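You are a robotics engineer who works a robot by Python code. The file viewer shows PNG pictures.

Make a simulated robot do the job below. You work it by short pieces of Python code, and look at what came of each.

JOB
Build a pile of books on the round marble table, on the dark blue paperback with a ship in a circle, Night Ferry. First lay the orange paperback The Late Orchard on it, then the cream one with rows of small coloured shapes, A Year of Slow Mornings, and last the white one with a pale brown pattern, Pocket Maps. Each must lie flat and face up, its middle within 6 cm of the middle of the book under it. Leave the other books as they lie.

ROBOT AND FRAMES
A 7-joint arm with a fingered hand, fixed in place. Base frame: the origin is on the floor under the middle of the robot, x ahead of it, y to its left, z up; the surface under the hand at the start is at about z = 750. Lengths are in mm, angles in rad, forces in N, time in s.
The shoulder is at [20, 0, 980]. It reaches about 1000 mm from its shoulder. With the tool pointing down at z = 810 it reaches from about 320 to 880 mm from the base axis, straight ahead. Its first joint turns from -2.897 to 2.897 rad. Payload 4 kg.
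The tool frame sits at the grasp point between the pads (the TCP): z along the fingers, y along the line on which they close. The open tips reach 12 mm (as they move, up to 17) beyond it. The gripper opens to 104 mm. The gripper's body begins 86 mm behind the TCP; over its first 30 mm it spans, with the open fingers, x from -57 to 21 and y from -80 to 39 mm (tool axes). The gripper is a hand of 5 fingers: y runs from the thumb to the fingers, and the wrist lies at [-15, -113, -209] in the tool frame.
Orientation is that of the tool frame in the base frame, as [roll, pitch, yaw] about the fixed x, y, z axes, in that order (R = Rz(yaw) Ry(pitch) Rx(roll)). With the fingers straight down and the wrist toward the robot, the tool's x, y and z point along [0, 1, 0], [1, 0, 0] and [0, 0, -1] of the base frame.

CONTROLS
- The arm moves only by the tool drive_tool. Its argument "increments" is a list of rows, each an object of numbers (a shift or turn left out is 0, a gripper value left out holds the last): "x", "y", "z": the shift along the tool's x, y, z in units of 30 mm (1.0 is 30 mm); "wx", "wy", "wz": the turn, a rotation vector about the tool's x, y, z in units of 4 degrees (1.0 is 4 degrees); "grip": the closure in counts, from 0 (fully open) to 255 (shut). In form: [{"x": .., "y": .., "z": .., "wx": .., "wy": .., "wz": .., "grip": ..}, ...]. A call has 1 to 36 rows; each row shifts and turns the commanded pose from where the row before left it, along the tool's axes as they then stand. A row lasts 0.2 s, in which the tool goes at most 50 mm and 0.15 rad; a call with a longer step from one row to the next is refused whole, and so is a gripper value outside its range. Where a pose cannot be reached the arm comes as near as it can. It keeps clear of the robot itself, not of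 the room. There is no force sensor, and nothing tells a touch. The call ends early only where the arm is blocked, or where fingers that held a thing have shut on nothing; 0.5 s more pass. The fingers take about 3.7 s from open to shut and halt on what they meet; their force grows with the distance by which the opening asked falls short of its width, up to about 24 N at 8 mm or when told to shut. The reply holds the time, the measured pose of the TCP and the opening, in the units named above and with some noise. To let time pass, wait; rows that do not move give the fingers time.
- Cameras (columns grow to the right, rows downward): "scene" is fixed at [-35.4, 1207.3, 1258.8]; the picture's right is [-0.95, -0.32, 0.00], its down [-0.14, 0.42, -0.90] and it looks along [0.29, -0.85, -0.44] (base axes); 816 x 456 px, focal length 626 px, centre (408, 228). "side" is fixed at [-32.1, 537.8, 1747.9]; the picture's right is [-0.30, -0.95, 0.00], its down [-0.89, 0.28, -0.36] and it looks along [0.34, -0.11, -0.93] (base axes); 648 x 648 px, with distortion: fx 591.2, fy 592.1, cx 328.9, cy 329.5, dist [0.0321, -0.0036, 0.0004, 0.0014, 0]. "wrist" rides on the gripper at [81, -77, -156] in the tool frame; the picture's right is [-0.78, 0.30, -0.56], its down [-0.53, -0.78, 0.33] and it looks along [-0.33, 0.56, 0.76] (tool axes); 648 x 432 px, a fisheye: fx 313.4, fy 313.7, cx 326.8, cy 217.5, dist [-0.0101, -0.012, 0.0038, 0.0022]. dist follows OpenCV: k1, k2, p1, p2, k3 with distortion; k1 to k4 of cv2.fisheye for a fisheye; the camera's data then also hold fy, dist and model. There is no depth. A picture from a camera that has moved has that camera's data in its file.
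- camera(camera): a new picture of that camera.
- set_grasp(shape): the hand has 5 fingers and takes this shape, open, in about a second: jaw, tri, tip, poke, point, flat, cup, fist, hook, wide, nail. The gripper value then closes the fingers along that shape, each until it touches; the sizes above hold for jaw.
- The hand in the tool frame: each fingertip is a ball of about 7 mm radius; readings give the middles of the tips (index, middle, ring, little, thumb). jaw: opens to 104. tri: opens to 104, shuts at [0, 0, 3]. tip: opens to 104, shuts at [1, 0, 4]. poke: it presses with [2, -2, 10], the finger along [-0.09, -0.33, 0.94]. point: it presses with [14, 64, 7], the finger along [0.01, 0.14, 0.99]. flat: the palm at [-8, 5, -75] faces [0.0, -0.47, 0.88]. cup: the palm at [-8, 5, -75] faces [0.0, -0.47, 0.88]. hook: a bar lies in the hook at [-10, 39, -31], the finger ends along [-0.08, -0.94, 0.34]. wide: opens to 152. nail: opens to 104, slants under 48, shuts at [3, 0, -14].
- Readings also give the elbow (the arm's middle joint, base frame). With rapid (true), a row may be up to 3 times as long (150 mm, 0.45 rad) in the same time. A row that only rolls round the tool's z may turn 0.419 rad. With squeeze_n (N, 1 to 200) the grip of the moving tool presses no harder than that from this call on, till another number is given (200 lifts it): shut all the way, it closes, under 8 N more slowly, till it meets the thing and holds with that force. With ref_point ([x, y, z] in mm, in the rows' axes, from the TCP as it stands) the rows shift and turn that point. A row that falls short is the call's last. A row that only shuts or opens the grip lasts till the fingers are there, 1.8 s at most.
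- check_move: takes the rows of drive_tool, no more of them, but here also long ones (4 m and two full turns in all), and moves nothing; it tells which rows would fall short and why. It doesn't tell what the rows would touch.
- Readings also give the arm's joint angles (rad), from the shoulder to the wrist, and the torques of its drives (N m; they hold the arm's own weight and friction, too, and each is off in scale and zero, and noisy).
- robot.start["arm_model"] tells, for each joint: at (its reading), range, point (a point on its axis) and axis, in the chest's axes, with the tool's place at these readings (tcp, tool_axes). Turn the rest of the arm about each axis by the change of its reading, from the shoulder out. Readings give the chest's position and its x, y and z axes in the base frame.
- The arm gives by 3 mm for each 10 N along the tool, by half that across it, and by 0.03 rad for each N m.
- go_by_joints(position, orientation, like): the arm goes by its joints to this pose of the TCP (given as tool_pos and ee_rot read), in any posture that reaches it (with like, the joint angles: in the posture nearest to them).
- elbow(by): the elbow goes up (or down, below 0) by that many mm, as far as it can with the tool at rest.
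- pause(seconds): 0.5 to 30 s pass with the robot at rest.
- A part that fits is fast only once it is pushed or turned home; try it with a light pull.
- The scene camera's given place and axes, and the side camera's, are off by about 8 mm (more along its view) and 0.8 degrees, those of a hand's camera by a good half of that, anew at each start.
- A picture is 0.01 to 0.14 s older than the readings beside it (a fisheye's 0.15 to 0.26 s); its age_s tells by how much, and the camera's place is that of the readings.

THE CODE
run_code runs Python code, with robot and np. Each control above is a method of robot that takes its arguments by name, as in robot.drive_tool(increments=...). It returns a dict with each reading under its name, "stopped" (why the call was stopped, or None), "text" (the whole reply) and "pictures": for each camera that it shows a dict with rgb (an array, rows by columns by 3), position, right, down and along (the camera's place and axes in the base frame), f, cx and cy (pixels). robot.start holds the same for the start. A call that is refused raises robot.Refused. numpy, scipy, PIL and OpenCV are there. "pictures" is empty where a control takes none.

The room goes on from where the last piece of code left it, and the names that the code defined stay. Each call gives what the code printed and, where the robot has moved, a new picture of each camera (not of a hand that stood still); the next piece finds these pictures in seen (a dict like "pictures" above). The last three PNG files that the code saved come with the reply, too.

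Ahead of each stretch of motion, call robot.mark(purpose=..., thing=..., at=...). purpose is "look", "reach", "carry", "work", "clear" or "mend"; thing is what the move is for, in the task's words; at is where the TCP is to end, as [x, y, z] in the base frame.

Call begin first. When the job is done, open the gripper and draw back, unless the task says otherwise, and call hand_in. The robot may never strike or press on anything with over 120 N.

Request:
begin()

```text
The code runs in /workdir/runs/start0.
t: 0.0
tool_pos: [-94.1, 421.8, 1047.7]
ee_rot: [-3.141, 0.0, 1.57]
opening: 103.4
shape: jaw
fingertips: [[5.9, 58.2, 3.6], [-11.1, 59.1, 4.0], [-28.4, 59.6, 0.0], [-43.2, 56.5, -18.8], [-0.7, -58.8, 1.3]]
joint angles: [-2.142, 0.257, -0.075, 1.55, -0.541, 1.662, 2.107]
joint torques: [-0.27, -12.12, -1.4, -6.91, -0.76, 0.25, 0.12]
elbow: [-31.7, 79.9, 1348.3]
chest position: [-1.3, 0.1, 979.9]
chest axes: [[1.0, 0.0, 0.0], [0.0, 1.0, 0.0], [0.0, 0.0, 1.0]]
at 0 s; pictures: scene, wrist, side
```

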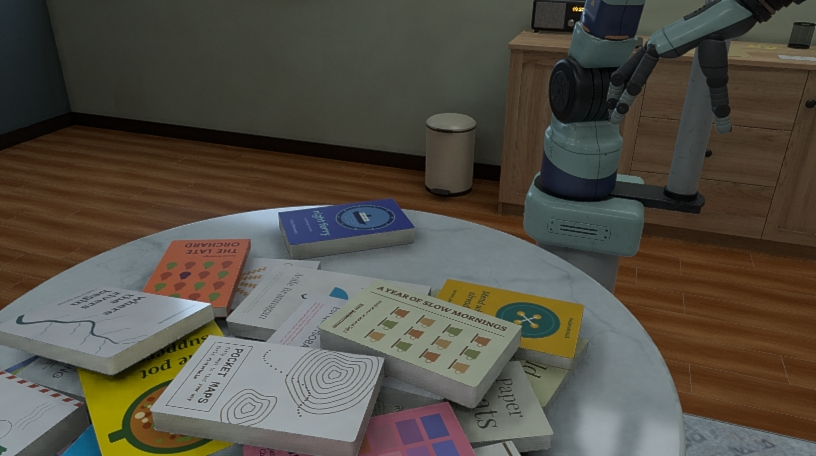

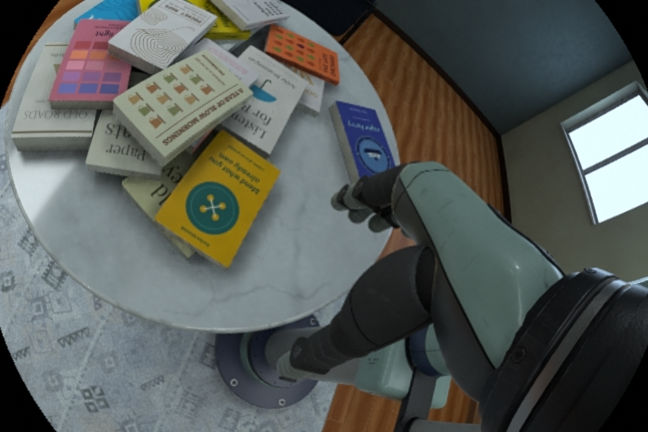

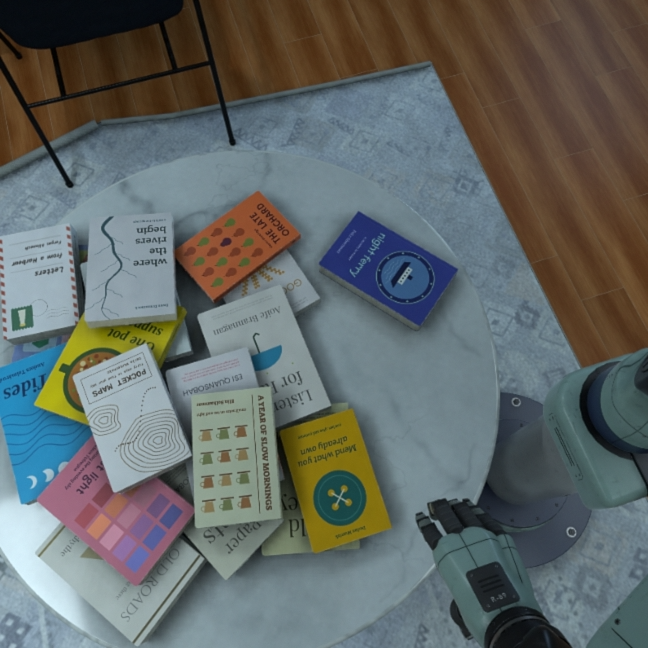

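```python
import numpy as np, cv2
from PIL import Image
s=robot.start
print(s.keys())
for k,v in s.items():
    if k not in('pictures',): print(k,v)
for k,p in s['pictures'].items():
    print(k,{a:(b if a!='rgb' else b.shape) for a,b in p.items()})
def crop(p,box,sc,name,grid=20):
    im=Image.fromarray(p['rgb'] if isinstance(p,dict) else p).crop(box).resize(((box[2]-box[0])*sc,(box[3]-box[1])*sc),Image.BICUBIC)
    im.save(name)
crop(s['pictures']['side'],(0,160,480,600),3,'a.png')
crop(s['pictures']['scene'],(0,180,620,456),3,'b.png')
crop(s['pictures']['wrist'],(0,0,420,290),3,'c.png')
```

```text
dict_keys(['stopped', 'text', 't', 'tool_pos', 'ee_rot', 'opening', 'shape', 'fingertips', 'joint angles', 'joint torques', 'elbow', 'chest position', 'chest axes', 'pictures', 'arm_model'])
stopped None
text t: 0.0
tool_pos: [-94.1, 421.8, 1047.7]
ee_rot: [-3.141, 0.0, 1.57]
opening: 103.4
shape: jaw
fingertips: [[5.9, 58.2, 3.6], [-11.1, 59.1, 4.0], [-28.4, 59.6, 0.0], [-43.2, 56.5, -18.8], [-0.7, -58.8, 1.3]]
joint angles: [-2.142, 0.257, -0.075, 1.55, -0.541, 1.662, 2.107]
joint torques: [-0.27, -12.12, -1.4, -6.91, -0.76, 0.25, 0.12]
elbow: [-31.7, 79.9, 1348.3]
chest position: [-1.3, 0.1, 979.9]
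chest axes: [[1.0, 0.0, 0.0], [0.0, 1.0, 0.0], [0.0, 0.0, 1.0]]
t 0.0
tool_pos [-94.1, 421.8, 1047.7]
ee_rot [-3.141, 0.0, 1.57]
opening 103.4
shape jaw
fingertips [[5.9, 58.2, 3.6], [-11.1, 59.1, 4.0], [-28.4, 59.6, 0.0], [-43.2, 56.5, -18.8], [-0.7, -58.8, 1.3]]
joint angles [-2.142, 0.257, -0.075, 1.55, -0.541, 1.662, 2.107]
joint torques [-0.27, -12.12, -1.4, -6.91, -0.76, 0.25, 0.12]
elbow [-31.7, 79.9, 1348.3]
chest position [-1.3, 0.1, 979.9]
chest axes [[1.0, 0.0, 0.0], [0.0, 1.0, 0.0], [0.0, 0.0, 1.0]]
arm_model {'at': [-2.14169, 0.25744, -0.0754, 1.55038, -0.5414, 1.66103, 2.10679], 'range': [[-2.86234, 2.86234], [-1.46608, 2.05949], [-2.56563, 2.56563], [0.03491, 2.6529], [-2.86234, 2.86234], [-2.00713, 2.00713], [-3.00197, 3.00197]], 'point': [[20.0, 0.0, -190.0], [20.0, 0.0, 0.0], [4.3, 24.4, 110.2], [-32.3, 81.4, 367.5], [-88.3, 185.5, 339.0], [-207.2, 406.8, 278.6], [-165.1, 406.8, 222.7]], 'axis': [[0.0, 0.0, -1.0], [-0.8414, -0.5404, 0.0], [-0.1375, 0.2142, 0.9671], [-0.8784, -0.4775, -0.0192], [-0.4604, 0.8563, -0.234], [-0.6867, -0.5106, -0.5174], [0.6018, 0.0001, -0.7987]], 'slides': [False, False, False, False, False, False, False], 'tcp': [-93.8, 421.8, 69.3], 'tool_axes': [[0.0, 1.0, 0.0001], [1.0, 0.0, 0.0], [0.0, 0.0001, -1.0]]}
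scene {'position': array([ -35.4, 1207.3, 1258.8]), 'right': array([-0.947 , -0.3211,  0.    ]), 'down': array([-0.1416,  0.4175, -0.8976]), 'along': array([ 0.2882, -0.8501, -0.4408]), 'f': 626.4, 'cx': 408.0, 'cy': 228.0, 'age_s': 0.086, 'rgb': (456, 816, 3)}
wrist {'position': array([-170.5,  504. , 1204.7]), 'right': array([ 0.2969, -0.7762,  0.5563]), 'down': array([-0.7759, -0.5356, -0.3332]), 'along': array([ 0.5567, -0.3327, -0.7612]), 'f': 313.4, 'cx': 326.8, 'cy': 217.5, 'fy': 313.7, 'dist': array([-0.0101, -0.012 ,  0.0038,  0.0022]), 'model': 'fisheye', 'age_s': 0.163, 'rgb': (432, 648, 3)}
side {'position': array([ -32.1,  537.8, 1747.9]), 'right': array([-0.3046, -0.9525,  0.    ]), 'down': array([-0.8901,  0.2846, -0.356 ]), 'along': array([ 0.3391, -0.1084, -0.9345]), 'f': 591.2, 'cx': 328.9, 'cy': 329.5, 'fy': 592.1, 'dist': array([ 0.0321, -0.0036,  0.0004,  0.0014,  0.    ]), 'model': 'radial', 'age_s': 0.096, 'rgb': (648, 648, 3)}
at 0 s; pictures: a.png, b.png, c.png
```

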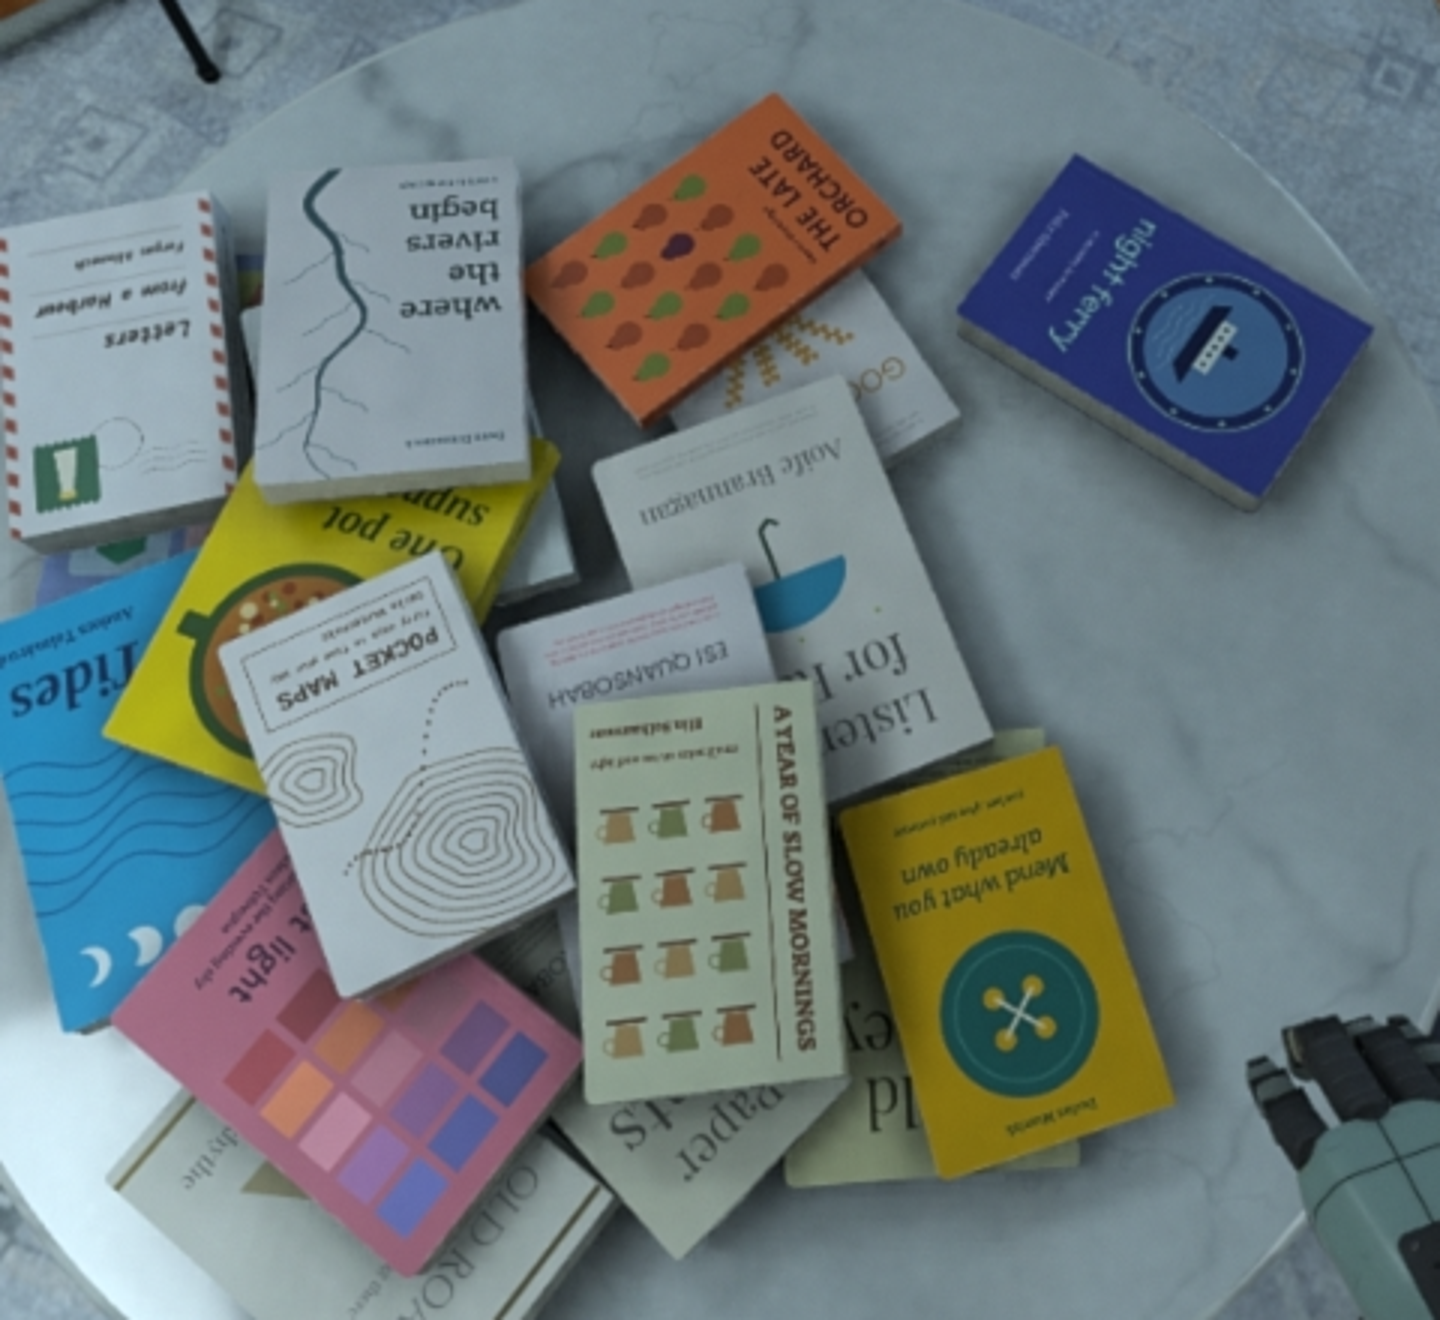

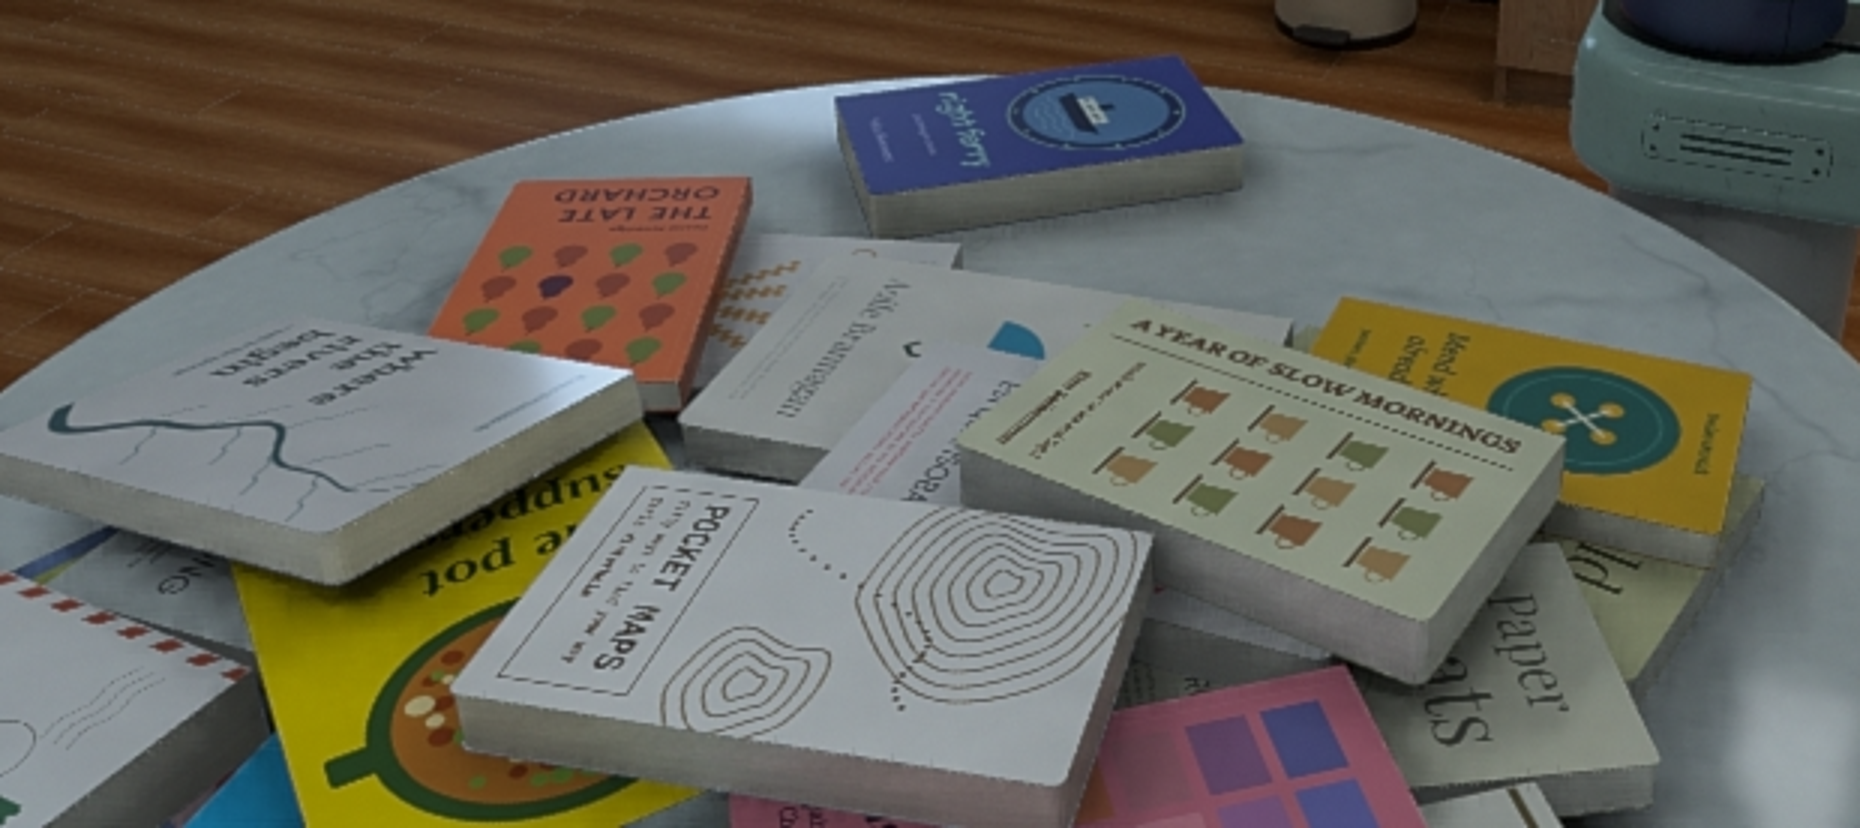

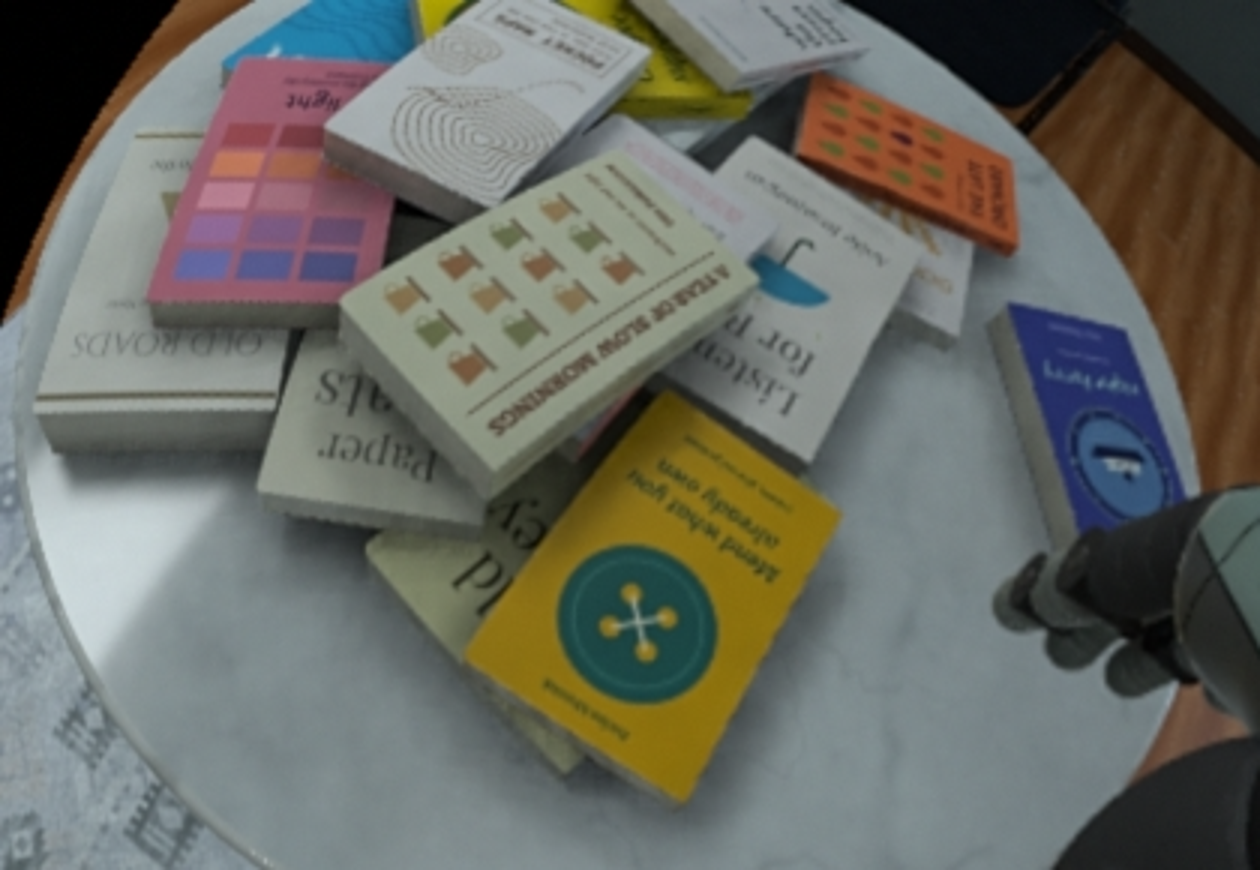

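```python
from PIL import ImageDraw
from scipy.spatial.transform import Rotation as Rot
def avg(cam,n=6):
    ps=[robot.camera(camera=cam)['pictures'][cam] for i in range(n)]
    p=dict(ps[-1]); p['rgb']=np.mean([q['rgb'].astype(float) for q in ps],0).round().astype(np.uint8)
    for k in('position','right','down','along'): p[k]=np.mean([q[k] for q in ps],0)
    return p
P0={c:avg(c) for c in('scene','side','wrist')}
def zoom(p,box,sc,name,step=10,pts=None,gamma=0.8,lines=None):
    a=p['rgb'] if isinstance(p,dict) else p
    a=(255*(a/255.)**gamma).astype(np.uint8)
    im=Image.fromarray(a).crop(box).resize(((box[2]-box[0])*sc,(box[3]-box[1])*sc),Image.LANCZOS)
    d=ImageDraw.Draw(im)
    f=lambda u,v:((u-box[0]+.5)*sc,(v-box[1]+.5)*sc)
    if step:
        for u in range((box[0]//step+1)*step,box[2],step):
            x=f(u,0)[0]; d.line([(x,0),(x,8)],fill=(255,255,0)); d.text((x-8,10),str(u),fill=(255,255,0))
        for v in range((box[1]//step+1)*step,box[3],step):
            y=f(0,v)[1]; d.line([(0,y),(8,y)],fill=(255,255,0)); d.text((10,y-5),str(v),fill=(255,255,0))
    if pts is not None:
        for u,v in pts:
            x,y=f(u,v); d.ellipse([x-3,y-3,x+3,y+3],outline=(255,0,0))
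    if lines is not None:
        for L in lines: d.line([f(*q) for q in L],fill=(0,255,0))
    im.save(name)
zoom(P0['side'],(160,180,320,320),8,'a.png')
zoom(P0['side'],(310,200,470,340),8,'b.png')
zoom(P0['side'],(60,330,300,540),6,'c.png')
print(P0['wrist']['position'])
```

```text
[-170.5  504.  1204.7]
at 0 s; pictures: a.png, b.png, c.png
```

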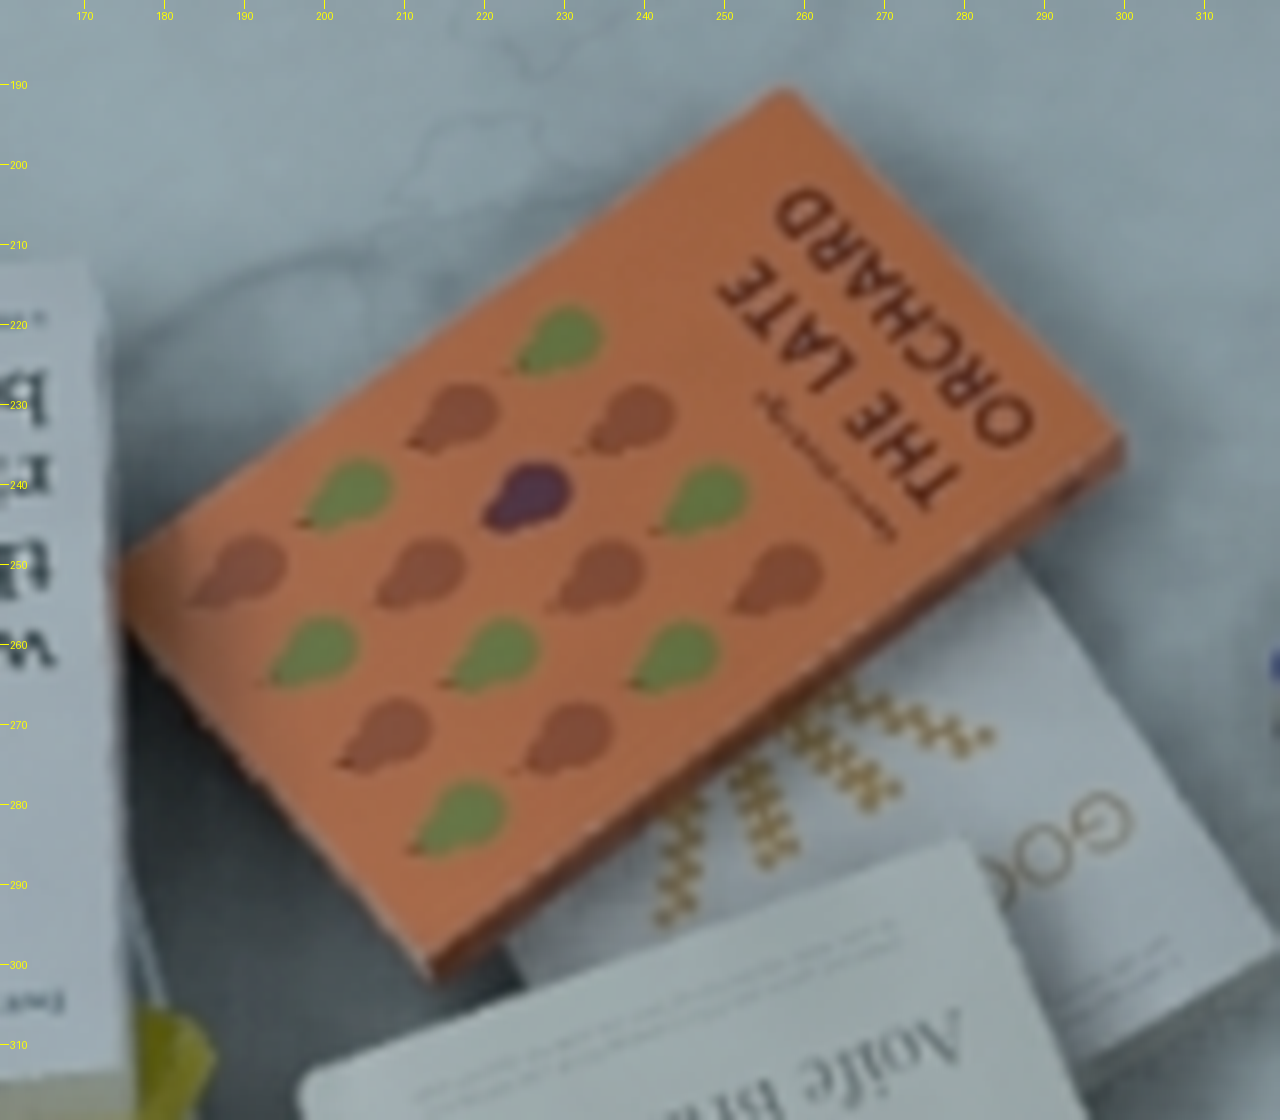

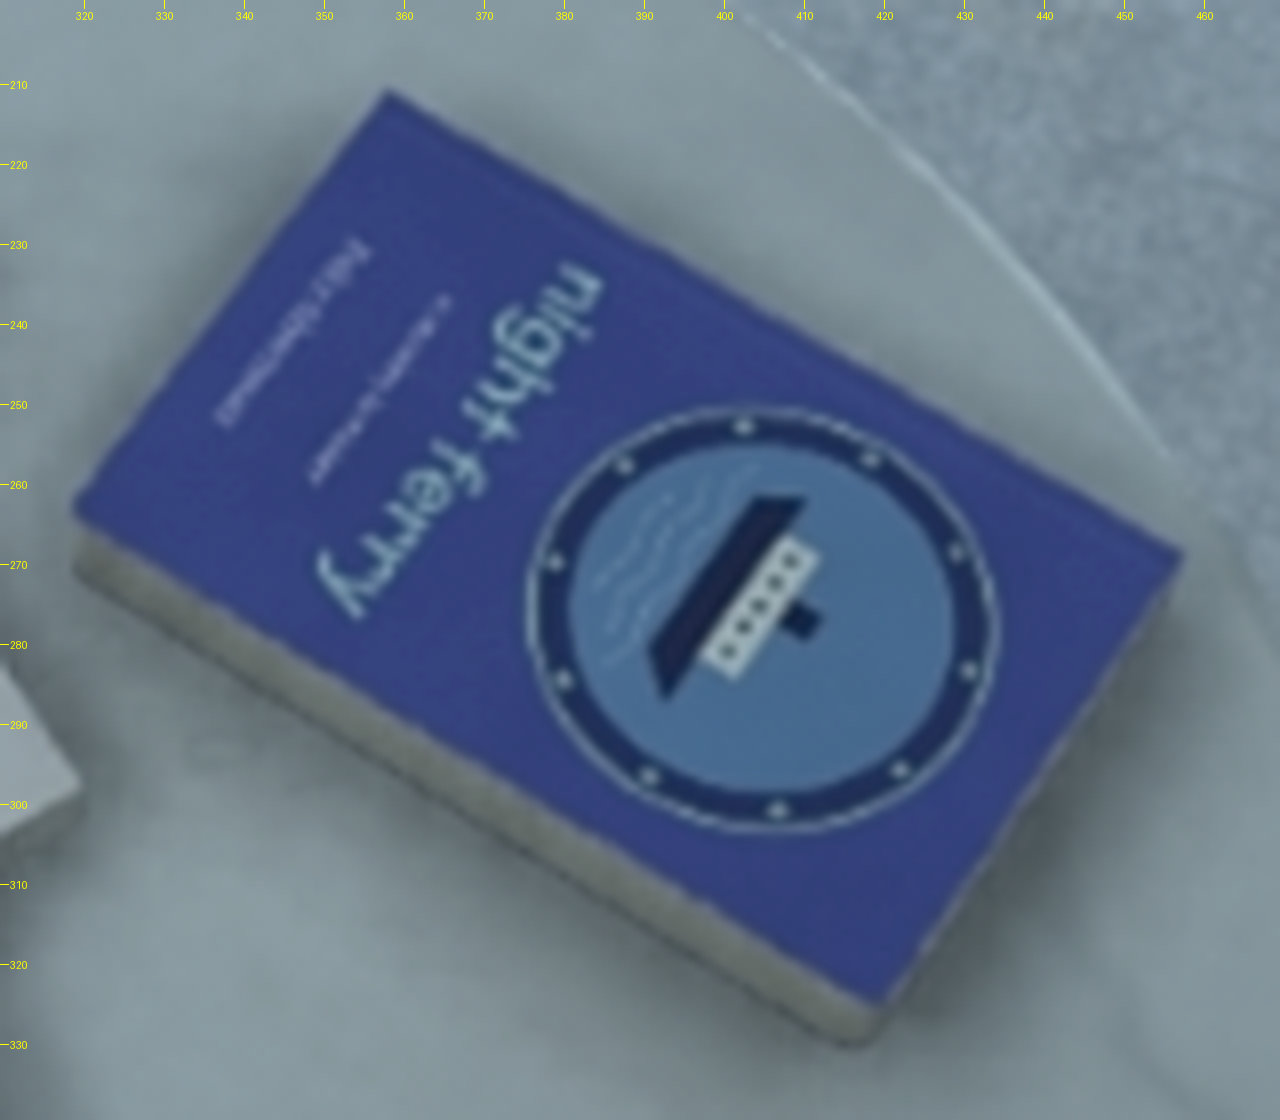

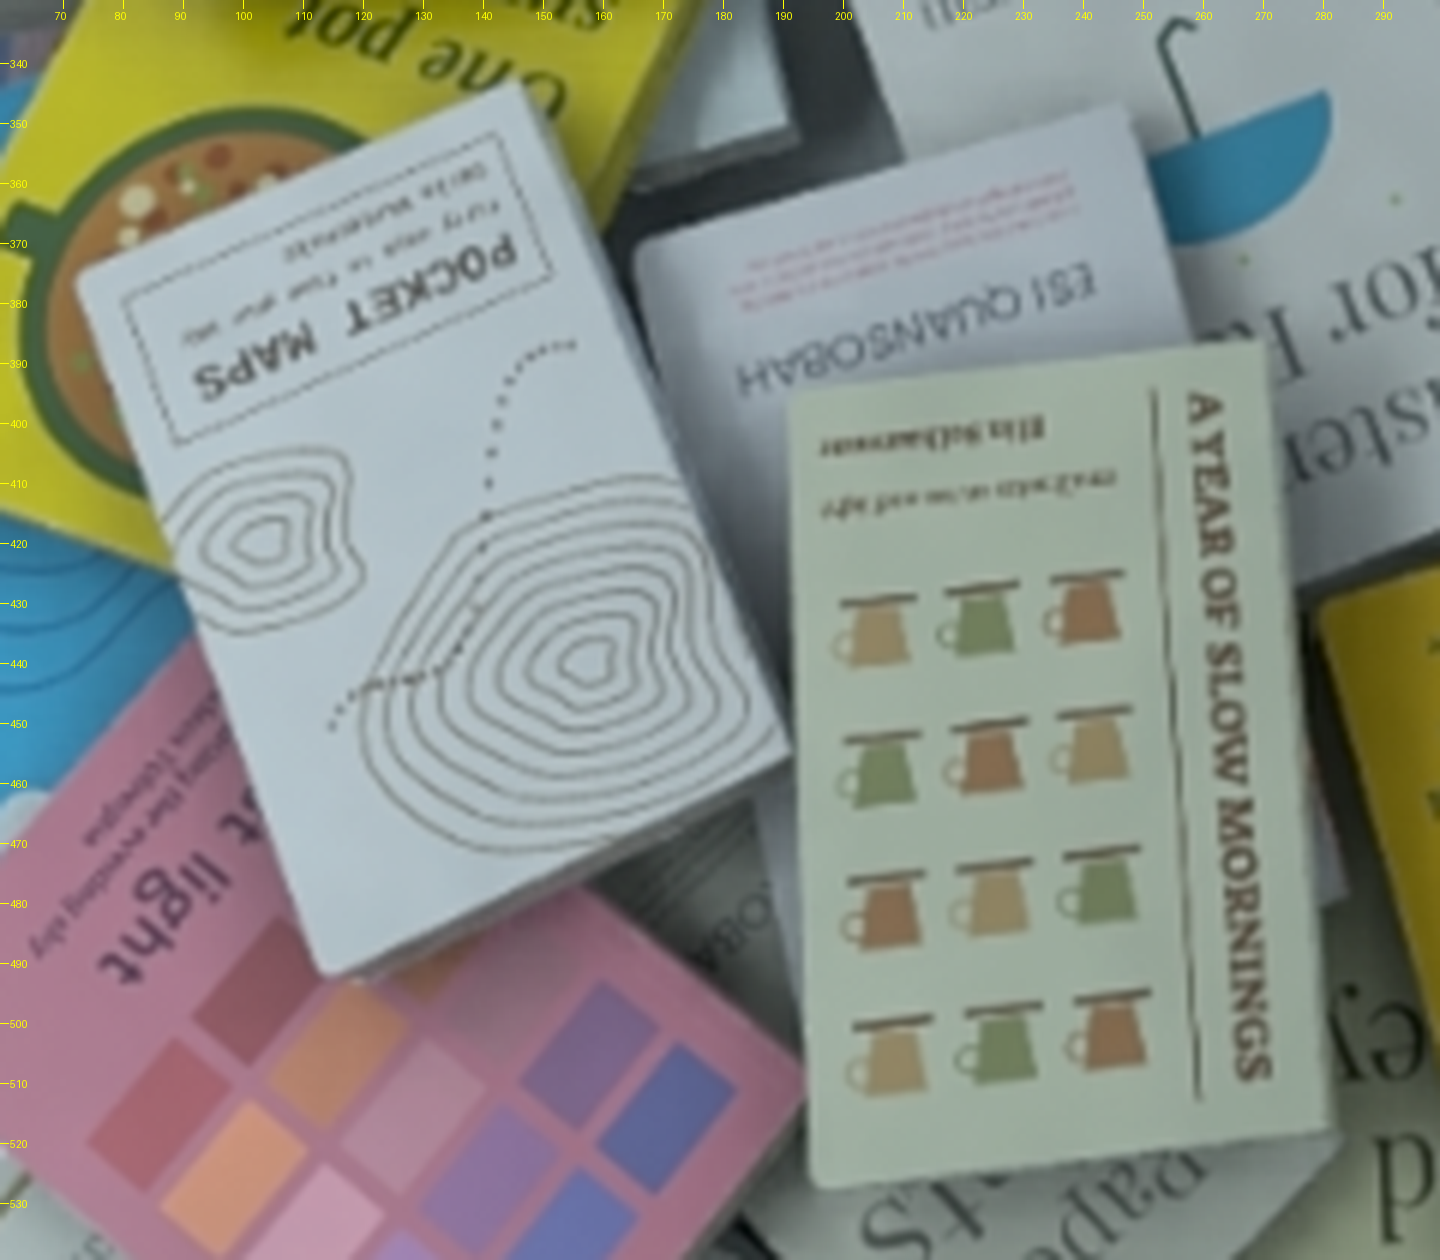

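```python
zoom(P0['scene'],(130,190,430,330),6,'a.png')
zoom(P0['scene'],(140,270,600,456),4,'b.png',step=20)
zoom(P0['wrist'],(90,0,400,190),6,'c.png')
```

```text
at 0 s; pictures: a.png, b.png, c.png
```

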